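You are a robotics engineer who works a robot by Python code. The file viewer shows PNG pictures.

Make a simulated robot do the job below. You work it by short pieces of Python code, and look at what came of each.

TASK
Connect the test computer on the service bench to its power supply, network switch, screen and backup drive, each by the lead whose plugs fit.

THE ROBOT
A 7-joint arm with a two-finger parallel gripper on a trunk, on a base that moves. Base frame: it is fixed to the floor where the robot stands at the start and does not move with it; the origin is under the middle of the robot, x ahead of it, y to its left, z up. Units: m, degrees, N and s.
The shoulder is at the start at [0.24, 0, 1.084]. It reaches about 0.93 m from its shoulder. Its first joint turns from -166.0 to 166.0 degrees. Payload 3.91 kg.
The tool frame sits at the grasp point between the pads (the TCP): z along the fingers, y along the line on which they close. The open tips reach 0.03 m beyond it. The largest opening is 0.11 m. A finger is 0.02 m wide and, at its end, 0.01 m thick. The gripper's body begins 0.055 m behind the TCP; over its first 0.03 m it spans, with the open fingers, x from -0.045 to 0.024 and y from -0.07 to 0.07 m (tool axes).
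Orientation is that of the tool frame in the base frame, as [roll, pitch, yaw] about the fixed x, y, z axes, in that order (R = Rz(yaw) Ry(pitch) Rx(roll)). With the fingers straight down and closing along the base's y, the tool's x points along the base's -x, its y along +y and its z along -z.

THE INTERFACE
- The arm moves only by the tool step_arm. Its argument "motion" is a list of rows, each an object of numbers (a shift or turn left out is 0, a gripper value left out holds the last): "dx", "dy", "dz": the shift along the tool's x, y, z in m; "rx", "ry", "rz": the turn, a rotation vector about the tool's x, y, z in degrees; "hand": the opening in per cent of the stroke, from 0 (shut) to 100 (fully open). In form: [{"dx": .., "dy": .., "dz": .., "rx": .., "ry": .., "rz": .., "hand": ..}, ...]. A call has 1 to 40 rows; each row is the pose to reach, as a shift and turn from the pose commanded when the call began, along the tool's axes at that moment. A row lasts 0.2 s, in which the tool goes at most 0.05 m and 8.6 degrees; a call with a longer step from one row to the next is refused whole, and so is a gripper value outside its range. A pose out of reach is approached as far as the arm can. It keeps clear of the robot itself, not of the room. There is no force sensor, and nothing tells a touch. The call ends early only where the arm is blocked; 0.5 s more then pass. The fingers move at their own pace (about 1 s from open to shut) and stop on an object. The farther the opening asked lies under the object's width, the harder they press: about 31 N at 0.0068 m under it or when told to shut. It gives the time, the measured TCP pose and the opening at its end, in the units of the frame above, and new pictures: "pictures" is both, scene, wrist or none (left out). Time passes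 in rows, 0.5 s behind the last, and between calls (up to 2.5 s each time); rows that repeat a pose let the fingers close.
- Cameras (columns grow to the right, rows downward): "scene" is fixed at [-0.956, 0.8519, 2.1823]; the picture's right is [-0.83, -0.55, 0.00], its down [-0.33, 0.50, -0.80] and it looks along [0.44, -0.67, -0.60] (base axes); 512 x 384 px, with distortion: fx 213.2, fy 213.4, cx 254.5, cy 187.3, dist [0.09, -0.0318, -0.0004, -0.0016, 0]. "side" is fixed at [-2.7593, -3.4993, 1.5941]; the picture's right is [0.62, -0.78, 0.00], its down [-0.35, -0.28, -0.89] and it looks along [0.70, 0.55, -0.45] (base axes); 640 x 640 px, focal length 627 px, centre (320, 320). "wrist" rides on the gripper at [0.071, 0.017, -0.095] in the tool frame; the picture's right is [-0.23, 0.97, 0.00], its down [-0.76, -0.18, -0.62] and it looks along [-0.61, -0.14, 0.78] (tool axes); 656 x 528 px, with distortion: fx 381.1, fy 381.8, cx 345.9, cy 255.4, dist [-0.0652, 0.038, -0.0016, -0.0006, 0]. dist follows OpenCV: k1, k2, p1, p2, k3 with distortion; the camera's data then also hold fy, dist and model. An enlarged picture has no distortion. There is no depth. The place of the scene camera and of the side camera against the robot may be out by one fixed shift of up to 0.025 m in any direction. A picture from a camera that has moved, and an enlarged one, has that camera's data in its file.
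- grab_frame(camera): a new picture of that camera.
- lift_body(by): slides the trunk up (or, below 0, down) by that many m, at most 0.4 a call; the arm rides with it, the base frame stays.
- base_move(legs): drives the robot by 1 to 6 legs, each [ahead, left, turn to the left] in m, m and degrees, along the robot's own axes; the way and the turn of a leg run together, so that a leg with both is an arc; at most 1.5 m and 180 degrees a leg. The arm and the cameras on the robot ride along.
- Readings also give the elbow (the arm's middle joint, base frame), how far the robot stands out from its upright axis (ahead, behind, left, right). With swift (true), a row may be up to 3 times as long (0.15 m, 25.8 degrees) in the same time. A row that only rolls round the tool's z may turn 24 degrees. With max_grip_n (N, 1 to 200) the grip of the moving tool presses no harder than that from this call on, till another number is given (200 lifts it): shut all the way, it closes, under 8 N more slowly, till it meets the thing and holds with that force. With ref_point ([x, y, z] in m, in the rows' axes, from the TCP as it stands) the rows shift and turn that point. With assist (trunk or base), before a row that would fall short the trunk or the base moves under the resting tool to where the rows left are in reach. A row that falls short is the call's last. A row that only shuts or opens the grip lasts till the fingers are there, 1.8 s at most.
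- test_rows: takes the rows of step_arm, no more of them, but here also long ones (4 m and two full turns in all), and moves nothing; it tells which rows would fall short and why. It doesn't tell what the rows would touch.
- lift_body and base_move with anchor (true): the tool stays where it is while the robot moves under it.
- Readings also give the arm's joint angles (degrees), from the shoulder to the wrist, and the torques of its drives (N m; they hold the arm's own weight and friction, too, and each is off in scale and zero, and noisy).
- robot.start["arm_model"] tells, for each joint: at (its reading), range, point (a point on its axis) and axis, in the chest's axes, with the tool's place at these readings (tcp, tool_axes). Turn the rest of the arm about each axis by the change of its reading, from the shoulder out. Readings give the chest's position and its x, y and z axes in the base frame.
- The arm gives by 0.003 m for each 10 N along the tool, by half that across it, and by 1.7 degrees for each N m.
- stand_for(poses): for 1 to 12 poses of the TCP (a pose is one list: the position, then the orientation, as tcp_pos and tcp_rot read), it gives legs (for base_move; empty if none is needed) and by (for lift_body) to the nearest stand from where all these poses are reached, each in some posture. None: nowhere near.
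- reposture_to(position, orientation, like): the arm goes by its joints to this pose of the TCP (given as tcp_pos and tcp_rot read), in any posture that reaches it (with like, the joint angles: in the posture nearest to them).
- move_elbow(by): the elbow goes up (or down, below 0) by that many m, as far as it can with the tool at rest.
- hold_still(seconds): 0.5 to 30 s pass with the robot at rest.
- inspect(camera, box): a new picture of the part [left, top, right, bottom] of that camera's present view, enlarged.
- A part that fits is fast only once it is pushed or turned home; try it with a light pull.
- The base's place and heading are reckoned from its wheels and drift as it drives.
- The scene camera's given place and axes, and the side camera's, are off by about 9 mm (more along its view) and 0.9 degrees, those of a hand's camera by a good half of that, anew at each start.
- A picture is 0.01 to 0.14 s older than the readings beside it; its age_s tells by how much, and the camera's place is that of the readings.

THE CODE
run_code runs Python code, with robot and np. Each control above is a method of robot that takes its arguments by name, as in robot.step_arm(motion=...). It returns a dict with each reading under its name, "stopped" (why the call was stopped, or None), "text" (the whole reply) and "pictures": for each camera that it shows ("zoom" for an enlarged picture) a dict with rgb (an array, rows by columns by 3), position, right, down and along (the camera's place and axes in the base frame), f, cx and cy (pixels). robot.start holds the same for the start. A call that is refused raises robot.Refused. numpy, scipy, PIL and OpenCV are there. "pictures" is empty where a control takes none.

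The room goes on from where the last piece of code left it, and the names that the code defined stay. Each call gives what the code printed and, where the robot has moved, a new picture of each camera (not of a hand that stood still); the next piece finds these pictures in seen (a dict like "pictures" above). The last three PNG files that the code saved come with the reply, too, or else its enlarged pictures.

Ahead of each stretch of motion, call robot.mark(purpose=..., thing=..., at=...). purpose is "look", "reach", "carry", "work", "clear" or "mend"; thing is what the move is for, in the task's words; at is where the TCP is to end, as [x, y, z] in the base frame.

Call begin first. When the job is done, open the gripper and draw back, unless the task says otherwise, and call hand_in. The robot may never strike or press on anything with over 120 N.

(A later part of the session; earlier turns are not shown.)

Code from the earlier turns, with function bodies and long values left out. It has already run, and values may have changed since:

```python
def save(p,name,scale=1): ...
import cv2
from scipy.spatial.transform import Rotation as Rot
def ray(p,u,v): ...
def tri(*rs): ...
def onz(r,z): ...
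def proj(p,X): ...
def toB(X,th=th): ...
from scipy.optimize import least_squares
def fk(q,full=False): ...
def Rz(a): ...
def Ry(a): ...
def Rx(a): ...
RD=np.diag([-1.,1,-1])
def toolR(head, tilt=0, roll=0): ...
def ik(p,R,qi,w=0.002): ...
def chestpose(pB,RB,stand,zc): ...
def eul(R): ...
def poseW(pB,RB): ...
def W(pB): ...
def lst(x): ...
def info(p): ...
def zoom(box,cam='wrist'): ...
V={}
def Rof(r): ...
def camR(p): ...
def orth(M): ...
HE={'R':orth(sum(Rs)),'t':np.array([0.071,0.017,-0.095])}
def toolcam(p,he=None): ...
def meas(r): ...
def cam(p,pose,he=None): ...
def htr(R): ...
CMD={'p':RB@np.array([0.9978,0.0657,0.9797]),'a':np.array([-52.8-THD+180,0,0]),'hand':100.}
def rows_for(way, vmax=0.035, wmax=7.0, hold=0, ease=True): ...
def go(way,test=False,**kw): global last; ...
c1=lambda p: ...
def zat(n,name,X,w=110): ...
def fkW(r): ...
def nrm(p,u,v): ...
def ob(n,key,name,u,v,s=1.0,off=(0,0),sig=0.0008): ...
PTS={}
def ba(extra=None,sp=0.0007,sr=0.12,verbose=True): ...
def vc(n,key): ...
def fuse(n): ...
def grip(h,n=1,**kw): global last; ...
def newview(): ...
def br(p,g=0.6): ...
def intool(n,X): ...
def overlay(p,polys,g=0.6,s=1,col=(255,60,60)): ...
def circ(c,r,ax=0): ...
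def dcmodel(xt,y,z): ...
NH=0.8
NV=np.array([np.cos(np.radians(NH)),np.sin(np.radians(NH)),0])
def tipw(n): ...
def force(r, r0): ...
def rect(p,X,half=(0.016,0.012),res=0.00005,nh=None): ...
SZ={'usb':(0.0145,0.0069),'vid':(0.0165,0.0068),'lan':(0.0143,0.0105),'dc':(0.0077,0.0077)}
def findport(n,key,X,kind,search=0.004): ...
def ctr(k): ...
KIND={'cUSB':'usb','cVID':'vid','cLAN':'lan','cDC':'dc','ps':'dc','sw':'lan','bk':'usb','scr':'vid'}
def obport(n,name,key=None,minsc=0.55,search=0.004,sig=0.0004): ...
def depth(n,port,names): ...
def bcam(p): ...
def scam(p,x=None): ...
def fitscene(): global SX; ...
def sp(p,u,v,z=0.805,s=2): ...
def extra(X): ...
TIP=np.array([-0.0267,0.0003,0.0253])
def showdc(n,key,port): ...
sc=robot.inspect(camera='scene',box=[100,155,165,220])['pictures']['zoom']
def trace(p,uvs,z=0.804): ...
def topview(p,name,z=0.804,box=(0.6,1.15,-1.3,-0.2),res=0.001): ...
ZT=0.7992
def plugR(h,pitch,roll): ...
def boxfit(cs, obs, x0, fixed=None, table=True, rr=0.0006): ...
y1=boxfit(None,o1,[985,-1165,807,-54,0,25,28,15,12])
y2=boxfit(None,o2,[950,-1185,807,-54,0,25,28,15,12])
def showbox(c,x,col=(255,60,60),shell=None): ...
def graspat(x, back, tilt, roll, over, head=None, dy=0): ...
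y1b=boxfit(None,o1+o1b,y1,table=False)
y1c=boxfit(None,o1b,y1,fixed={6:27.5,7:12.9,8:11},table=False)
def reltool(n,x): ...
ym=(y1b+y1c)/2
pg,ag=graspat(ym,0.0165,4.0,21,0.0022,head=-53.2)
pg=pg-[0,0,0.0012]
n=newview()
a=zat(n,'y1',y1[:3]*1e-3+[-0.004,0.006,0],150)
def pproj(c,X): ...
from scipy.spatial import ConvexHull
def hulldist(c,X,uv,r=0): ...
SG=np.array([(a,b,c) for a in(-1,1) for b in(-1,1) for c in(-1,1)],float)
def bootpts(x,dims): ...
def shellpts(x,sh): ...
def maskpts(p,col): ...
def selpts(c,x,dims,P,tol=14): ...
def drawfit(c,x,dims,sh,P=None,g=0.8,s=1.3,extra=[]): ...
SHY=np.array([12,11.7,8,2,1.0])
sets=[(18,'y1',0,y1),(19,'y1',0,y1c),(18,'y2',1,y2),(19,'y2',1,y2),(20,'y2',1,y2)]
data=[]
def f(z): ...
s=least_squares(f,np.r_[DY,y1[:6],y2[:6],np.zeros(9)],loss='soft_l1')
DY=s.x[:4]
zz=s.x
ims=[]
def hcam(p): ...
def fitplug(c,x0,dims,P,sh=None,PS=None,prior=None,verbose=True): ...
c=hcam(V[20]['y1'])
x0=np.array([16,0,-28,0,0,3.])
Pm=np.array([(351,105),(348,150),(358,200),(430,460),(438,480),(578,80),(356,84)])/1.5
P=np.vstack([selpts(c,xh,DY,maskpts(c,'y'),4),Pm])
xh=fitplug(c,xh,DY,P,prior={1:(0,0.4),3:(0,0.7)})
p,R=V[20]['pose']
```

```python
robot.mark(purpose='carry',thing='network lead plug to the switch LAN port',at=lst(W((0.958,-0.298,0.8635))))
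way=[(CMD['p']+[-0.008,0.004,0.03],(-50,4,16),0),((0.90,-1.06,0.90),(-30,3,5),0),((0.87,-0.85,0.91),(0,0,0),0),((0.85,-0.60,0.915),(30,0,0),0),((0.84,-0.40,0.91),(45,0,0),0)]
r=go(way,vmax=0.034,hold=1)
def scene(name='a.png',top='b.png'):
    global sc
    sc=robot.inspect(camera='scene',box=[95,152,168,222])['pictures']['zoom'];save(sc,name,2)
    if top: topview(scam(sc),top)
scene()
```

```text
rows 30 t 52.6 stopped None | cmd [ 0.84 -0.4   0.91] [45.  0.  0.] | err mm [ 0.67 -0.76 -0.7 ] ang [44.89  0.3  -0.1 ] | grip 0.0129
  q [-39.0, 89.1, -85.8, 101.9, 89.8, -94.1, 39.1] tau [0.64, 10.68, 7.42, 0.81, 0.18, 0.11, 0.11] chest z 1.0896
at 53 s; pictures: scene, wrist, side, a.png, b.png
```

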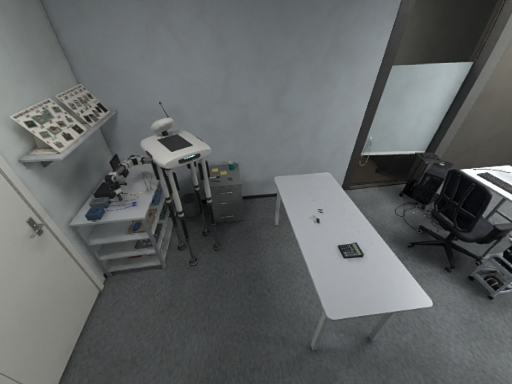

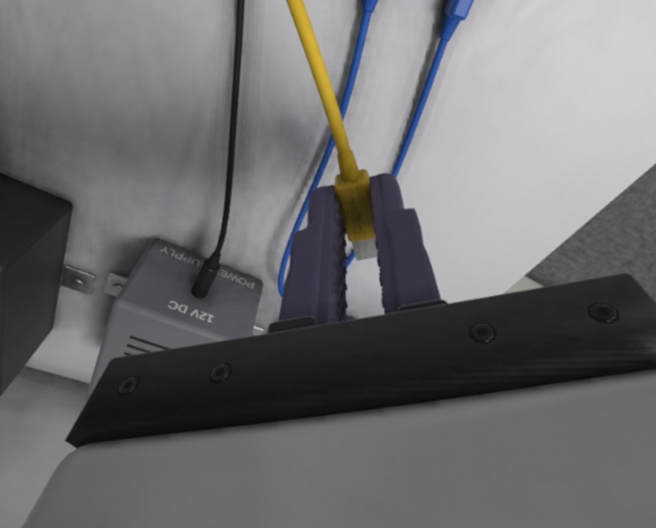

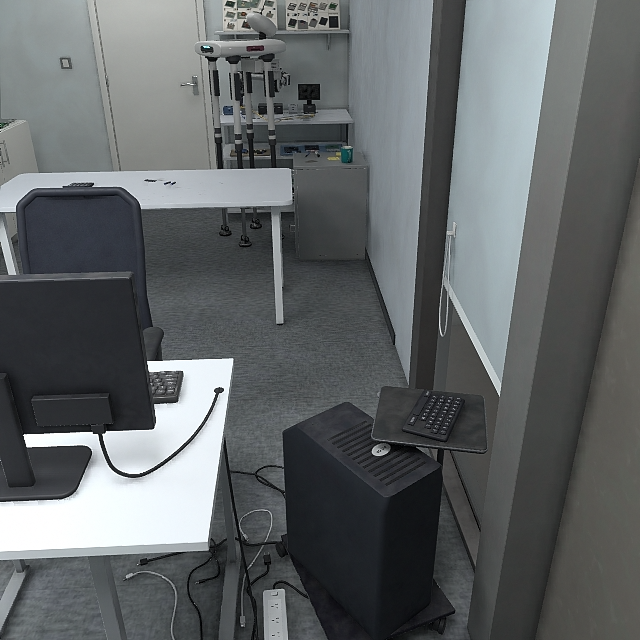

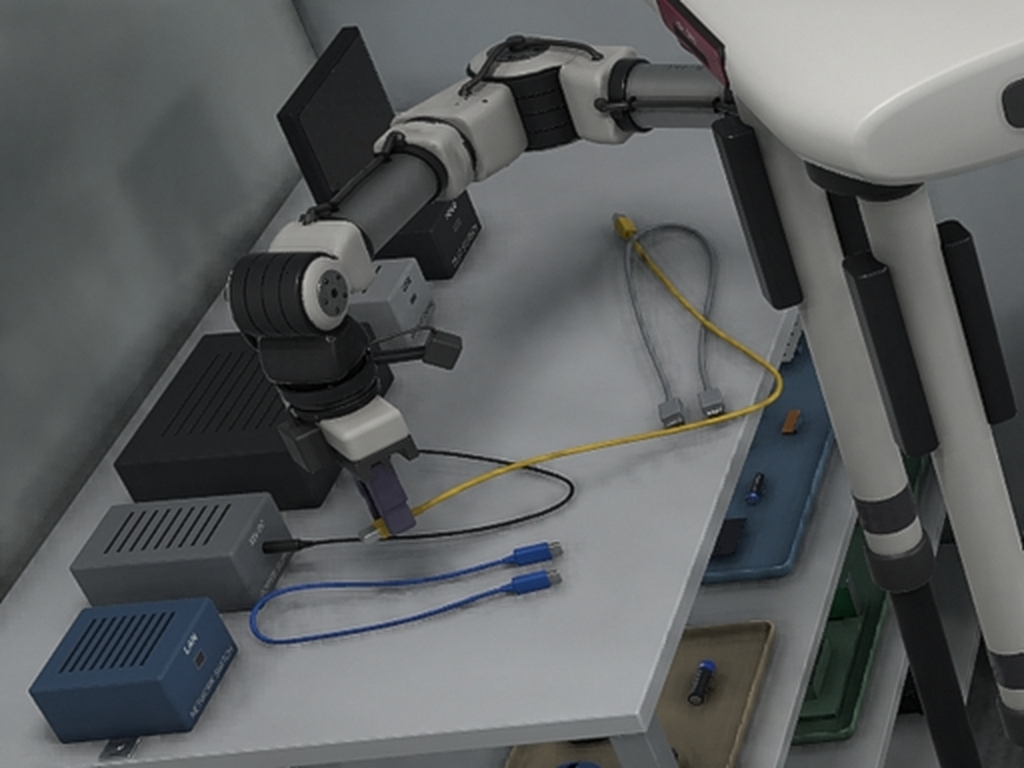

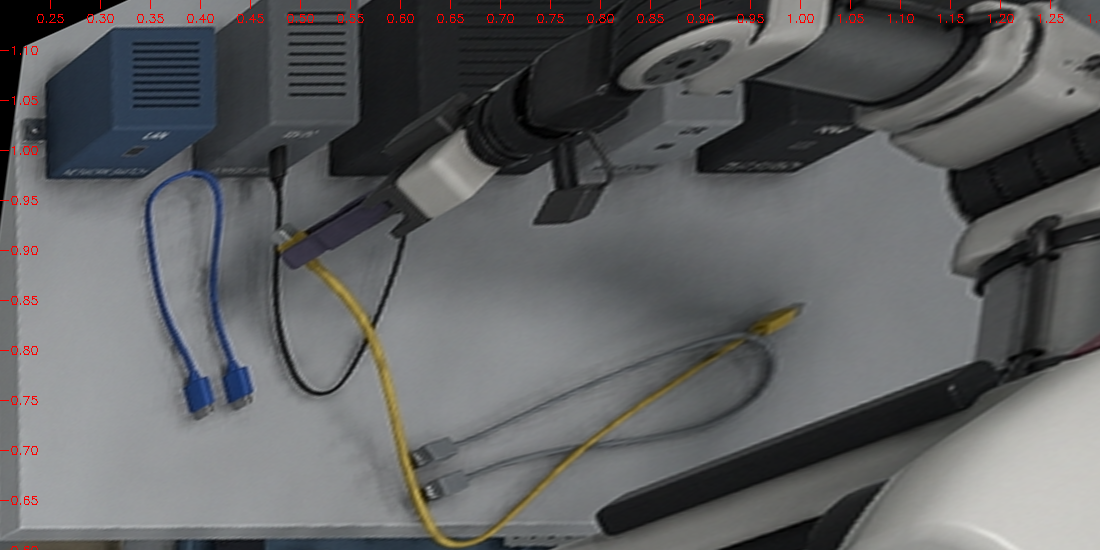

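```python
a=robot.inspect(camera='scene',box=[135,165,160,195])['pictures']['zoom'];save(a,'a.png',2)
b=robot.inspect(camera='side',box=[272,98,312,138])['pictures']['zoom'];save(b,'b.png',1.5)
n=newview();V[n]['h']=zoom([285,155,435,275])
c=hcam(V[n]['h']);P=selpts(c,xh,DY,maskpts(c,'y'),6)
x=fitplug(c,xh,DY,P,prior={1:(0,0.4),3:(0,0.7)})
save(drawfit(c,xh,DY,SHY,P,s=1.5),'c.png')
```

```text
fit [ 15.89   0.04 -28.73  -0.24   0.38   0.92] sd [0.35 0.11 0.29 0.4  2.04 1.09] n 72 rms 0.77
at 53 s; pictures: a.png, b.png, c.png
```

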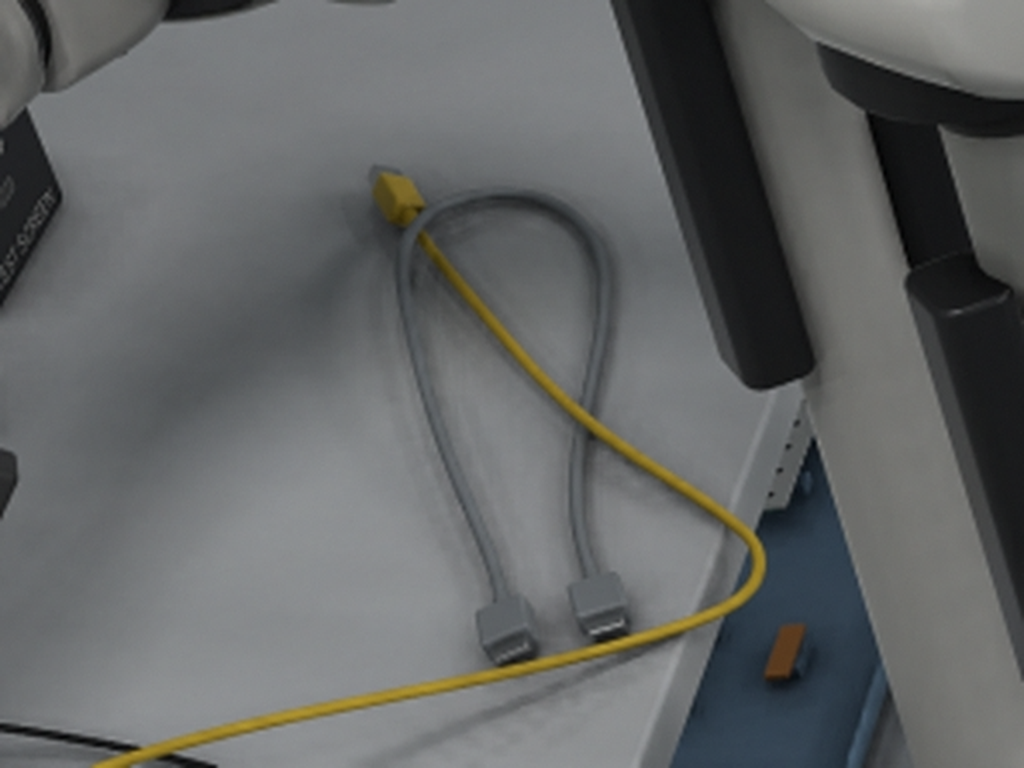

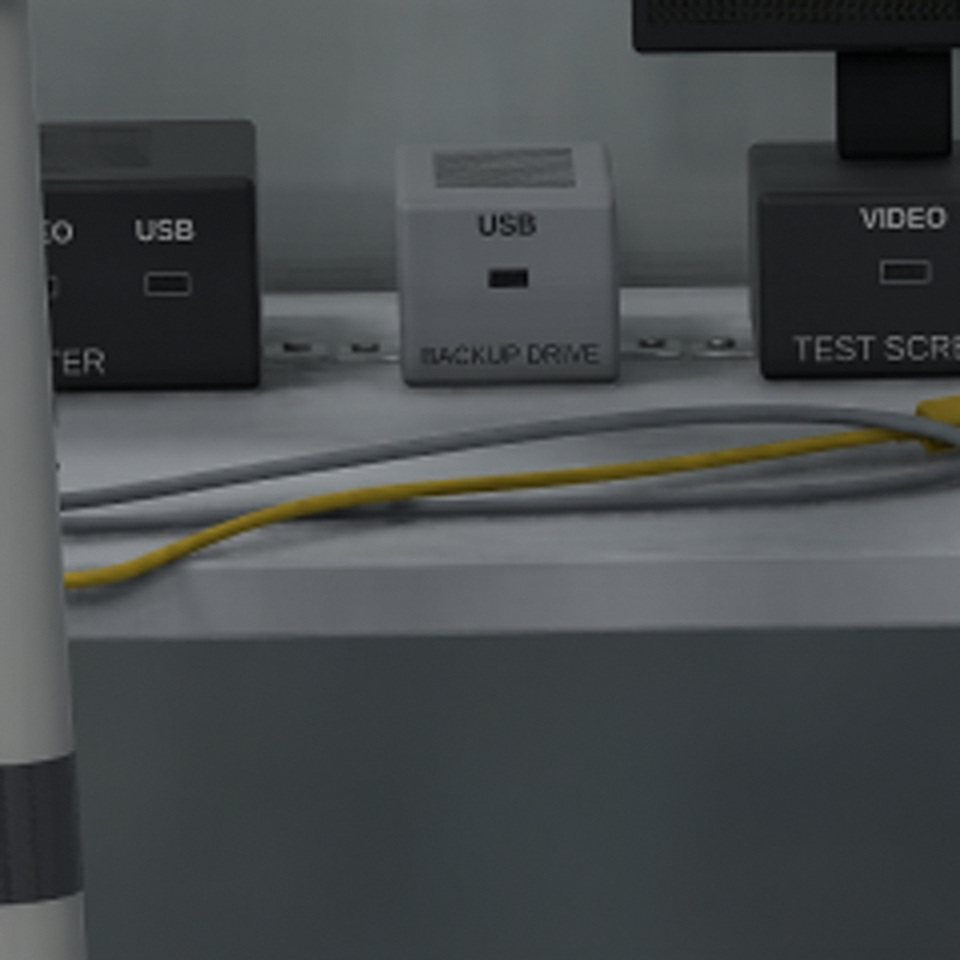

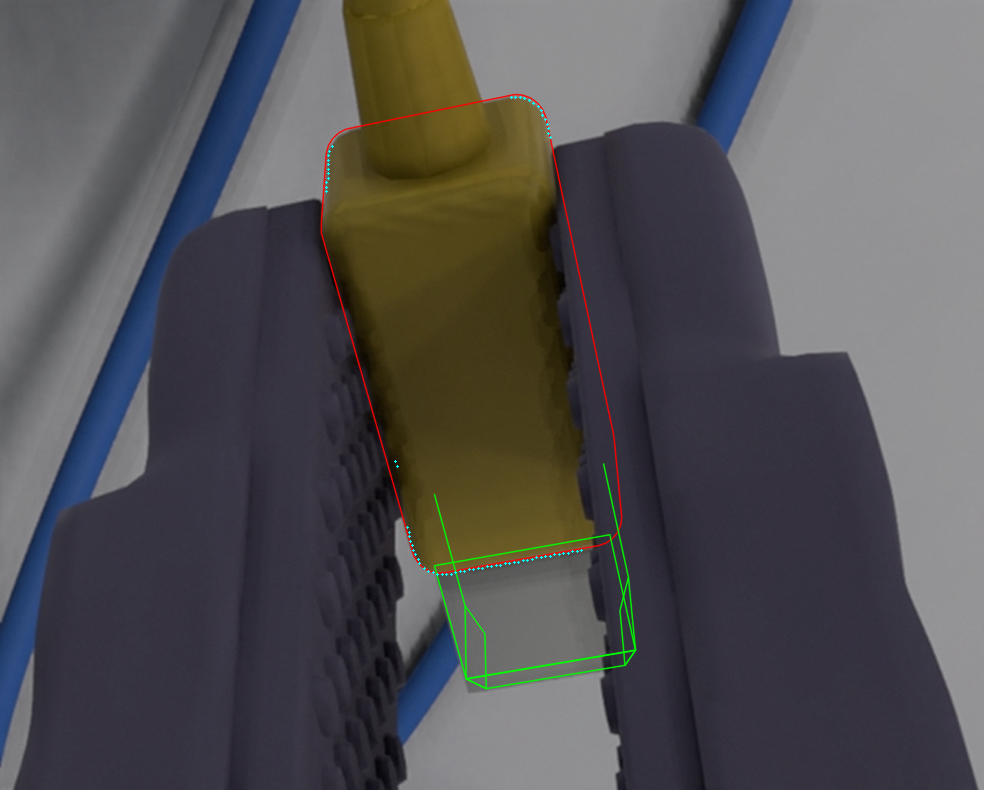

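```python
r=go([((0.875,-0.325,0.895),(22,0,0),0),((0.915,-0.299,0.875),(NH,0,0),0)],vmax=0.022,hold=1)
n=newview();im=obport(n,'sw',search=0.006)
scene('a.png',None)
a=robot.inspect(camera='scene',box=[135,165,160,195])['pictures']['zoom'];save(a,'b.png',2)
save(br(V[n]['Psw']),'c.png',1.3)
```

```text
rows 10 t 55.0 stopped None | cmd [ 0.915 -0.299  0.875] [0.8 0.  0. ] | err mm [ 0.73 -0.69  0.4 ] ang [ 1.09  0.1  -0.1 ] | grip 0.0129
  q [-58.6, 88.0, -88.1, 70.9, 87.3, -91.2, 71.4] tau [-0.26, 13.13, 6.26, 1.2, 0.1, -0.03, 0.03] chest z 1.0856
   22 sw score 0.65 off mm [-0.01  0.4   0.  ]
at 55 s; pictures: scene, wrist, side, a.png, b.png, c.png
```

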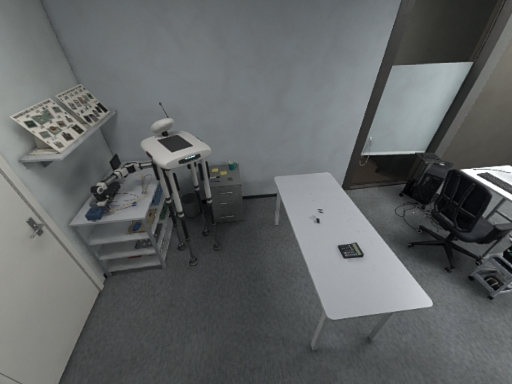

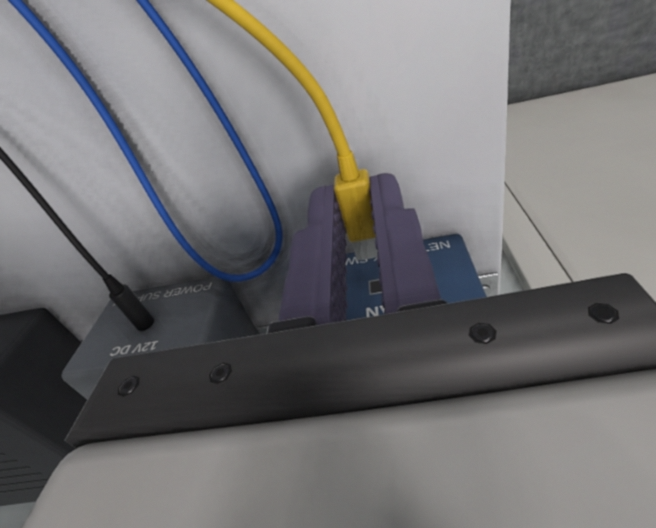

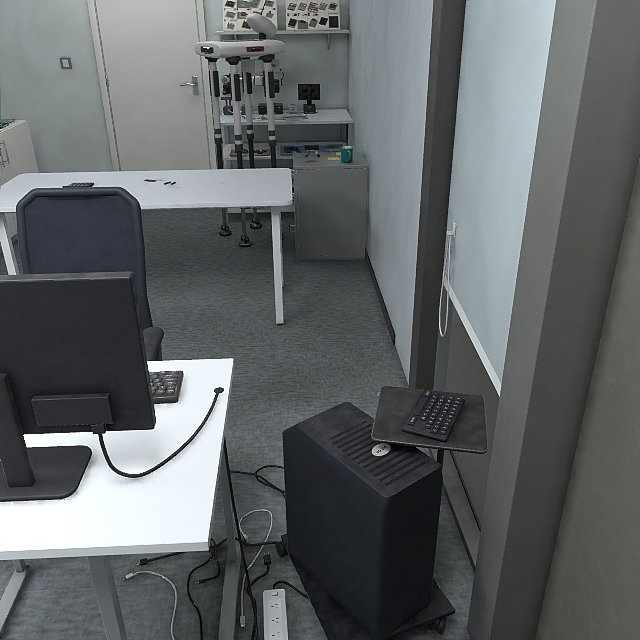

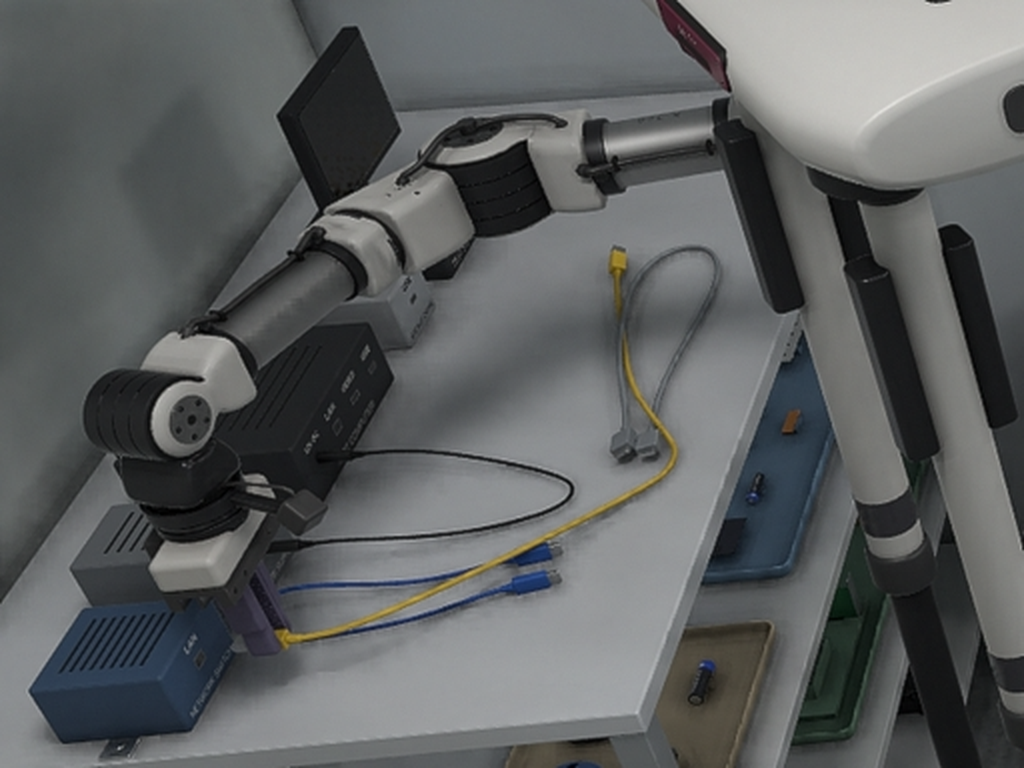

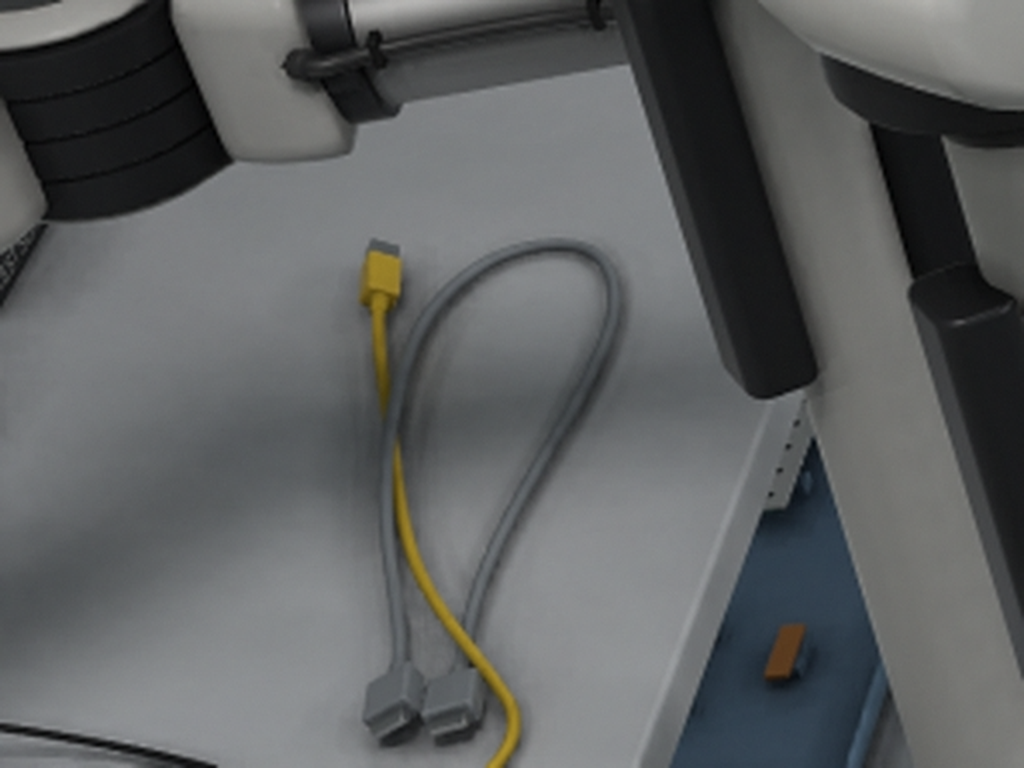

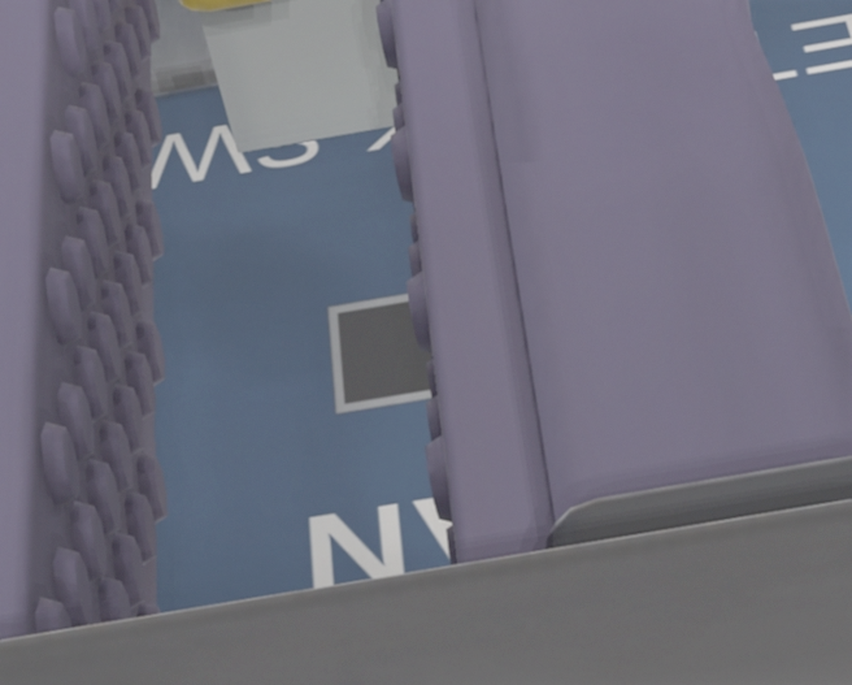

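```python
xh=np.array([15.6,0.03,-28.6,-0.25,0.0,1.0]);SHY=np.array([12.3,11.7,8,1.3,1.2])
def settip(x,sh):
    global TIP
    TIP=RD@((x[:3]+plugR(*x[3:6])[:,0]*sh[0])*1e-3)
settip(xh,SHY)
V[22]['fit']=V[22]['pose']
a,b=PTS['cDC'],PTS['cUSB'];L=a+(b-a)*(PTS['sw'][1]-a[1])/(b[1]-a[1]);print(L)
uv,Xc,sc_,im=findport(22,'Psw',L,'lan',0.005);print(Xc,sc_);PTS['sw']=Xc
d=PTS['sw']-0.0045*NV-tipw(22);print(d)
r=go([(CMD['p']+d*[0.6,1,1],(NH,0,-0.7),0),(CMD['p']+d,(NH,0,-0.7),0)],vmax=0.015,hold=1)
n=newview();V[n]['port']=zoom([310,205,420,293]);obport(n,'sw','port',minsc=0.4)
V[22]['pst']=None
a=zat(n,'txt',PTS['ps']+[0,-0.004,0.008]);V[n]['swt']=zoom([400,180,510,268])
ba(extra=extra,verbose=['sw'])
def showport(n,key,port,x,dims,sh,name='a.png'):
    p,R=V[n]['fit'];c=vc(n,key);Rh=R@RD
    xw=np.r_[p*1e3+Rh@x[:3],Rot.from_matrix(Rh@plugR(*x[3:6])).as_euler('ZYX',degrees=True)*[1,-1,1]]
    w,h=SZ[KIND[port]];q=np.array([(0,-1,-1),(0,1,-1),(0,1,1),(0,-1,1),(0,-1,-1)])/2
    ring=(q*[0,w,h])@Rz(NH).T+PTS[port]
    ghost=(q*[0,sh[1]*1e-3,sh[2]*1e-3])@plugR(*xw[3:]).T+tipw(n)+NV*((PTS[port]-tipw(n))@NV)
    save(drawfit(c,xw,dims,sh,None,0.7,1.5,[ring,(ghost,(80,160,255))]),name)
    print('resid',np.round((PTS[port]-tipw(n))*1e3,2),'plug angles',np.round(xw[3:],2))
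showport(n,'port','sw',xh,DY,SHY)
```

```text
[ 0.9731 -0.2976  0.8354]
[ 0.9731 -0.2971  0.8358] 0.6441613435745239
[ 0.0253  0.0019 -0.0105]
rows 5 t 56.5 stopped None | cmd [ 0.9403 -0.2971  0.8645] [ 0.8  0.  -0.7] | err mm [-0.19  1.21  0.12] ang [ 0.79  0.4  -0.8 ] | grip 0.0129
  q [-61.6, 87.3, -88.4, 63.0, 86.2, -90.7, 66.9] tau [0.52, 13.61, 5.99, 1.29, 0.07, 0.02, 0.12] chest z 1.0856
   23 sw score 0.54 off mm [ 0.   -0.3  -0.95]
he [ 0.0794  0.0134 -0.1072] [0.0514 0.0552 0.3683 0.2785 0.4226] sd [0.6094 0.439  0.8133 0.1472 0.156  0.1287] cost 18.93505333211048 nobs 112
 view 1 [ 0.1   0.52 -0.31 -0.02  0.    0.01]
 view 2 [ 0.06 -0.69  0.49  0.04 -0.04 -0.02]
 view 3 [ 0.72  0.22  0.24  0.    0.02 -0.05]
 view 4 [-0.06 -0.18 -0.47 -0.01  0.   -0.  ]
 view 5 [-0.07  0.54  0.38  0.01 -0.02  0.03]
 view 6 [ 0.65 -0.3   0.11  0.05 -0.01 -0.05]
 view 7 [-0.08 -0.35  0.75 -0.05 -0.01 -0.05]
 view 8 [-0.21  0.23 -0.37 -0.    0.01  0.03]
 view 9 [ 0.44  0.08 -0.27  0.03 -0.    0.04]
 view 10 [-0.64  0.09 -0.21 -0.03  0.01 -0.  ]
 view 11 [-0.27 -0.2  -0.15 -0.01  0.    0.04]
 view 12 [-0.37 -0.23 -0.14 -0.02  0.03  0.01]
 view 13 [-0.23  0.09  0.22  0.01 -0.02  0.04]
 view 14 [ 0.03  0.12 -0.11  0.03  0.01 -0.04]
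 view 15 [ 0.11  0.09 -0.04  0.   -0.    0.01]
 view 16 [-0.15  0.09 -0.23  0.02  0.   -0.01]
 view 17 [-0.06 -0.14  0.15 -0.01 -0.   -0.01]
 view 22 [-0.22 -0.1  -0.2  -0.    0.01 -0.  ]
 view 23 [ 0.24  0.1   0.19  0.   -0.01  0.  ]
  sw [ 0.973  -0.2973  0.8354] [1.08 0.59 1.28] 0.0
resid [ 4.86 -0.84 -0.08] plug angles [0.51 0.41 0.23]
at 57 s; pictures: scene, wrist, side, a.png
```

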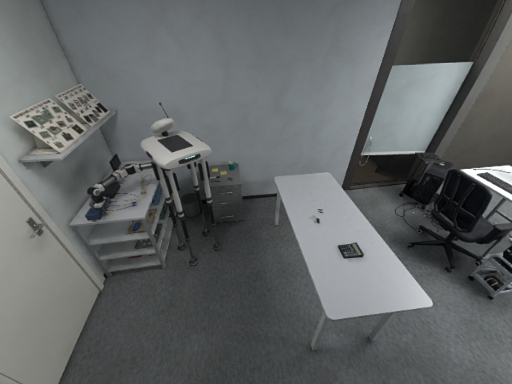

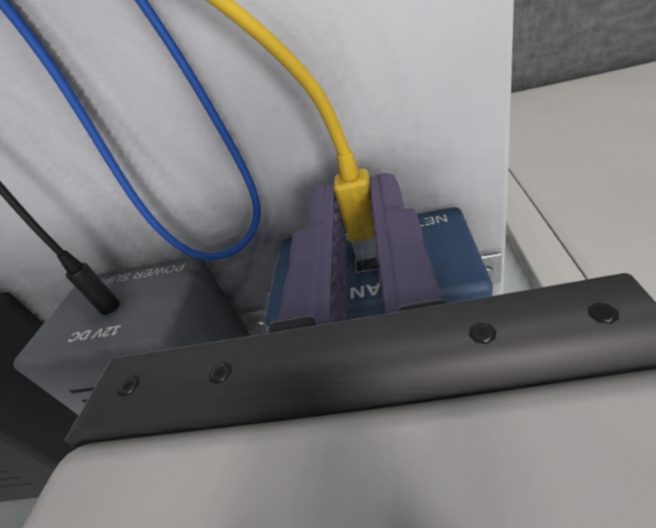

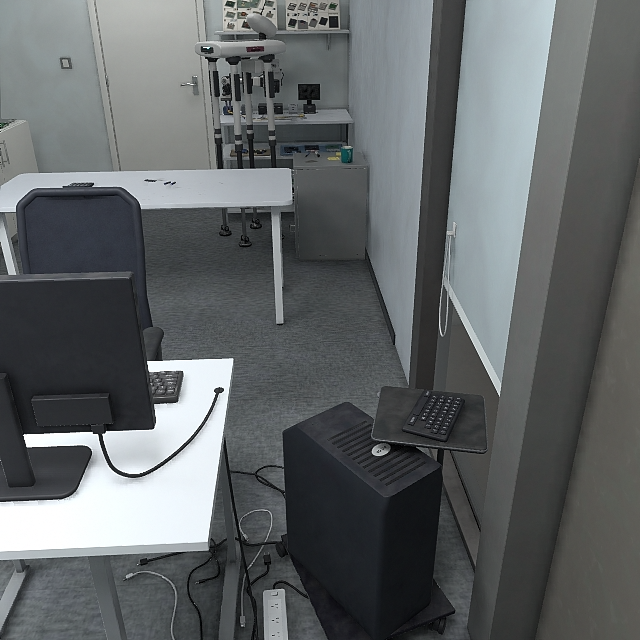

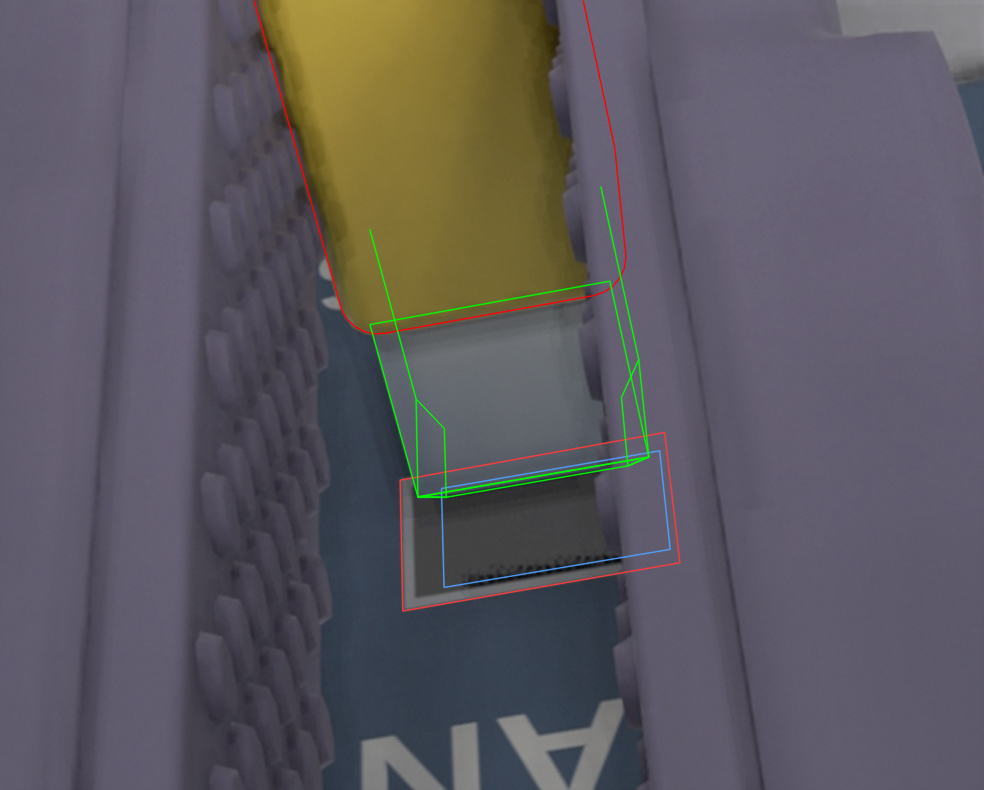

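```python
def easein(n,port,dep=0.004,bias=(0,0,0),a=None):
    d=PTS[port]-tipw(n)+np.array(bias);gap=d@NV;lat=d-gap*NV;p0=CMD['p']+lat
    return go([(p0+NV*(gap-0.002),a,0),(p0+NV*(gap+dep),a,0)],vmax=0.004)
robot.mark(purpose='work',thing='push the network plug into the switch',at=lst(W(CMD['p']+NV*0.017)))
r=easein(23,'sw',0.0045,(0,-0.0001,0.0002),(1.0,0,-0.7))
n=newview();print(force(r,V[23]['r']));V[n]['port']=zoom([310,195,420,283]);V[n]['swt']=zoom([400,170,510,258])
V[n]['fit']=V[n]['pose'];print((V[n]['pose'][0]-V[n]['cmd'][0])*1e3)
showport(n,'port','sw',xh,DY,SHY);save(br(V[n]['port'],0.7),'b.png',1.5)
```

```text
rows 4 t 58.2 stopped None | cmd [ 0.9497 -0.298   0.8646] [ 1.   0.  -0.7] | err mm [-0.08  0.47  0.9 ] ang [ 0.99 -0.1  -0.7 ] | grip 0.0129
  q [-62.4, 87.2, -88.0, 60.1, 86.4, -91.0, 64.6] tau [1.85, 14.65, 6.63, 0.02, -0.61, 0.12, 0.12] chest z 1.0856
[ 2.8 -0.7  1.1]
[-0.9023  0.4714  0.1759]
resid [-3.64  0.17 -0.71] plug angles [ 0.7  -0.08  0.26]
at 58 s; pictures: scene, wrist, side, a.png, b.png
```

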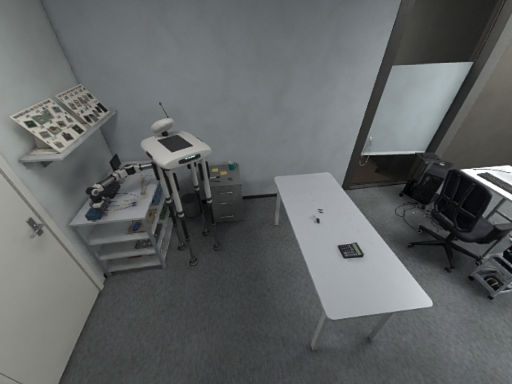

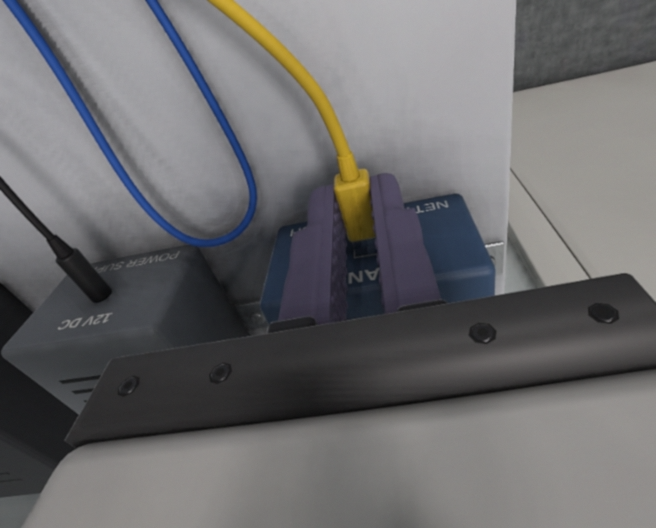

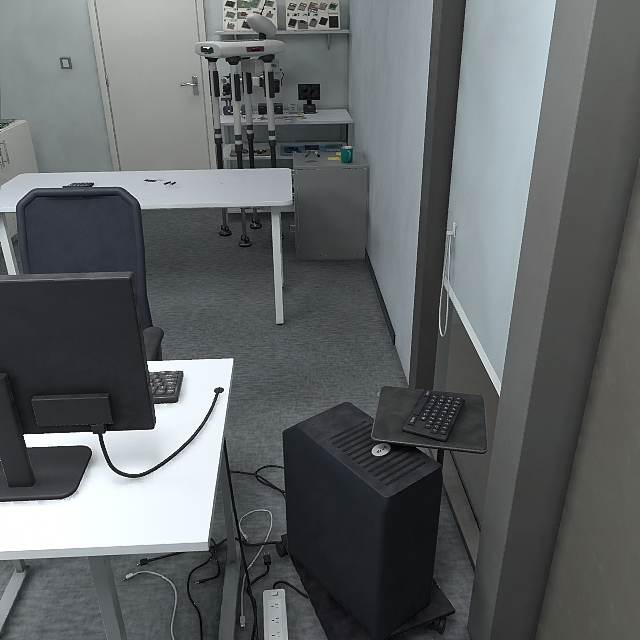

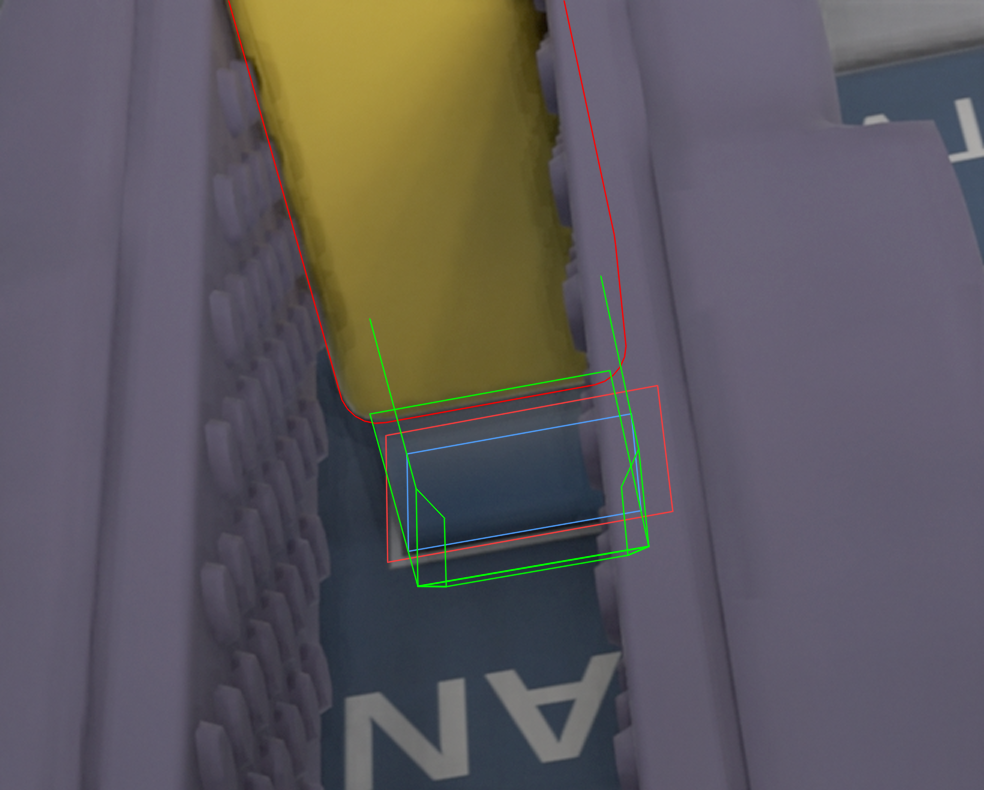

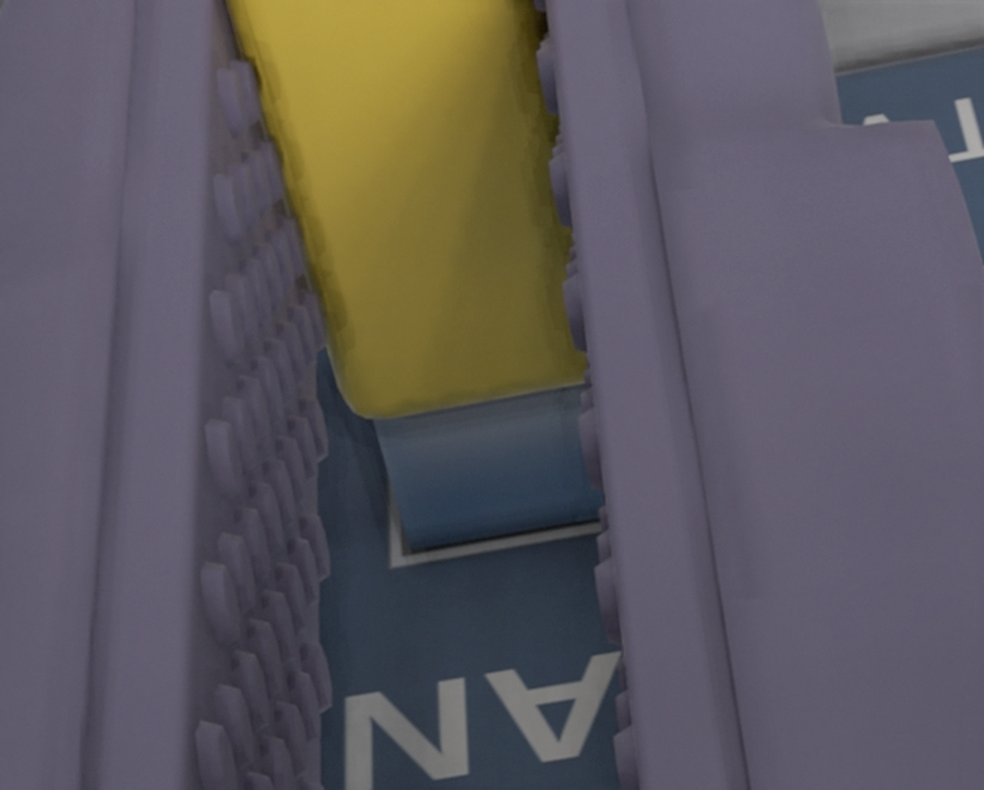

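```python
r=go([(CMD['p']+NV*0.0138,None,0)],vmax=0.004)
n=newview();print(force(r,V[23]['r']));V[n]['port']=zoom([310,195,420,283])
V[n]['fit']=V[n]['pose'];print((V[n]['pose'][0]-V[n]['cmd'][0])*1e3)
showport(n,'port','sw',xh,DY,SHY);save(br(V[n]['port'],0.7),'b.png',1.5)
```

```text
rows 5 t 59.5 stopped None | cmd [ 0.9635 -0.2978  0.8646] [ 1.   0.  -0.7] | err mm [-4.74  2.38  1.1 ] ang [ 0.79 -0.7  -1.  ] | grip 0.0129
  q [-64.1, 87.2, -87.7, 55.7, 86.6, -91.5, 62.0] tau [3.32, 16.34, 6.26, -2.22, -2.41, 1.51, 0.0] chest z 1.0869
[12.2  1.5 -0.2]
[-5.0108  2.0099  0.882 ]
resid [-13.05  -1.37  -1.15] plug angles [ 0.59 -0.64 -0.  ]
at 59 s; pictures: scene, wrist, side, a.png, b.png
```

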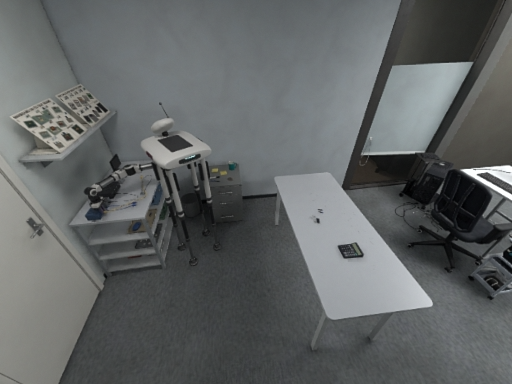

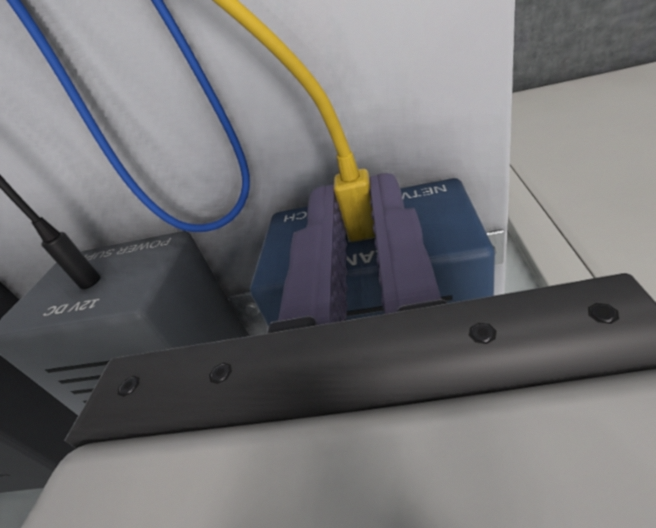

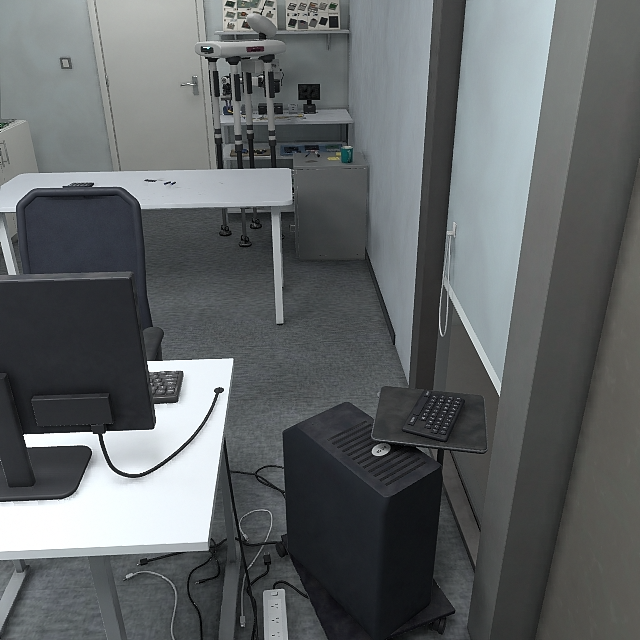

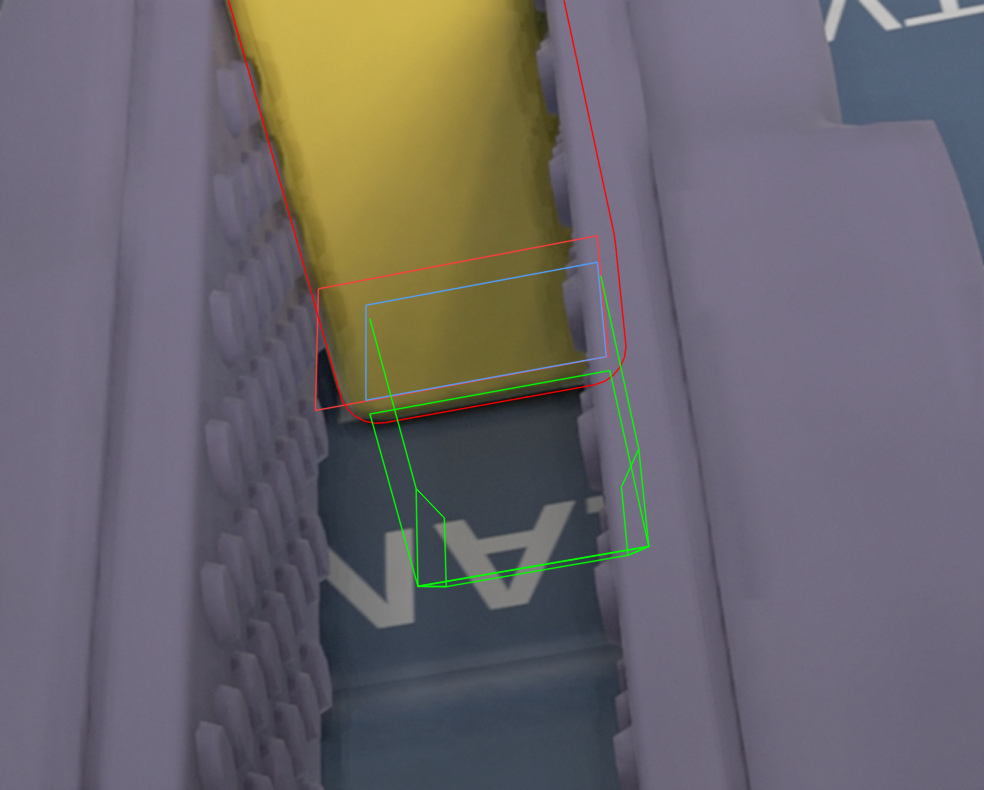

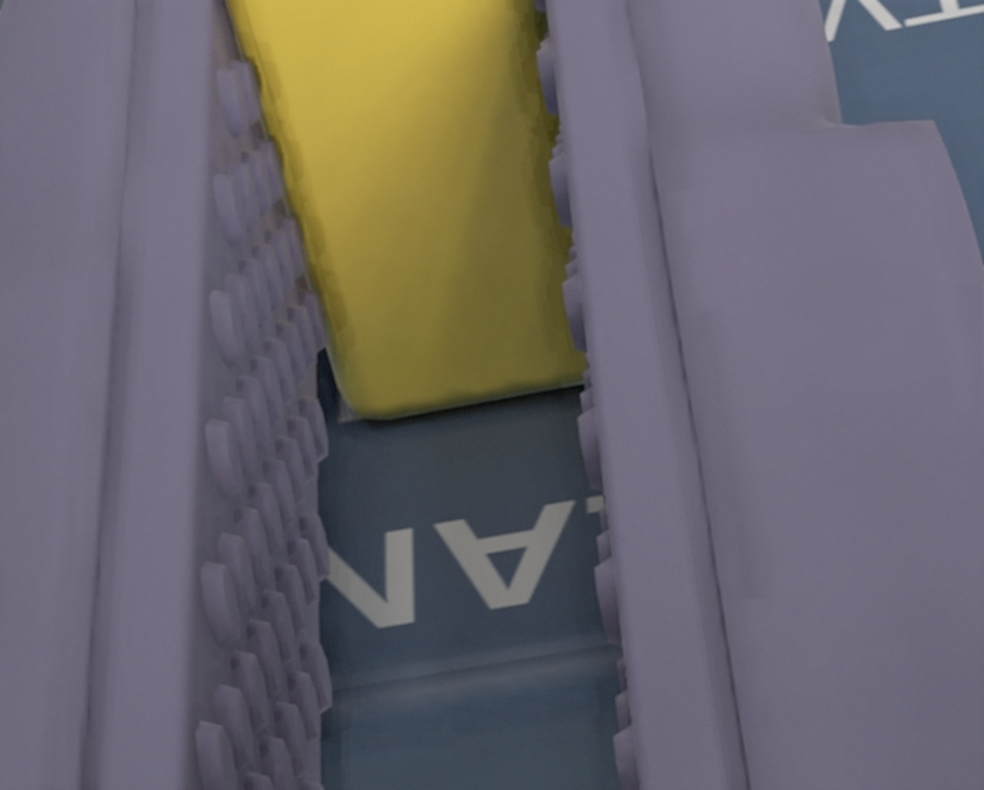

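```python
r=go([(CMD['p']-NV*0.0068,None,0)],vmax=0.004)
n=newview();print(force(r,V[23]['r']));V[n]['port']=zoom([310,195,420,283]);print((V[n]['pose'][0]-V[n]['cmd'][0])*1e3)
save(np.hstack([br(V[n-1]['port'],0.7),br(V[n]['port'],0.7)]),'c.png')
scene('a.png','b.png')
```

```text
rows 3 t 60.2 stopped None | cmd [ 0.9567 -0.2979  0.8646] [ 1.   0.  -0.7] | err mm [1.58 2.23 0.8 ] ang [ 0.89  0.2  -0.6 ] | grip 0.0129
  q [-63.2, 87.1, -87.7, 57.7, 85.9, -90.9, 63.0] tau [1.77, 14.26, 5.57, 1.13, -0.09, -0.36, 0.18] chest z 1.0863
[-0.1 -1.9  1. ]
[1.4127 1.2421 0.071 ]
at 60 s; pictures: scene, wrist, side, c.png, a.png, b.png
```

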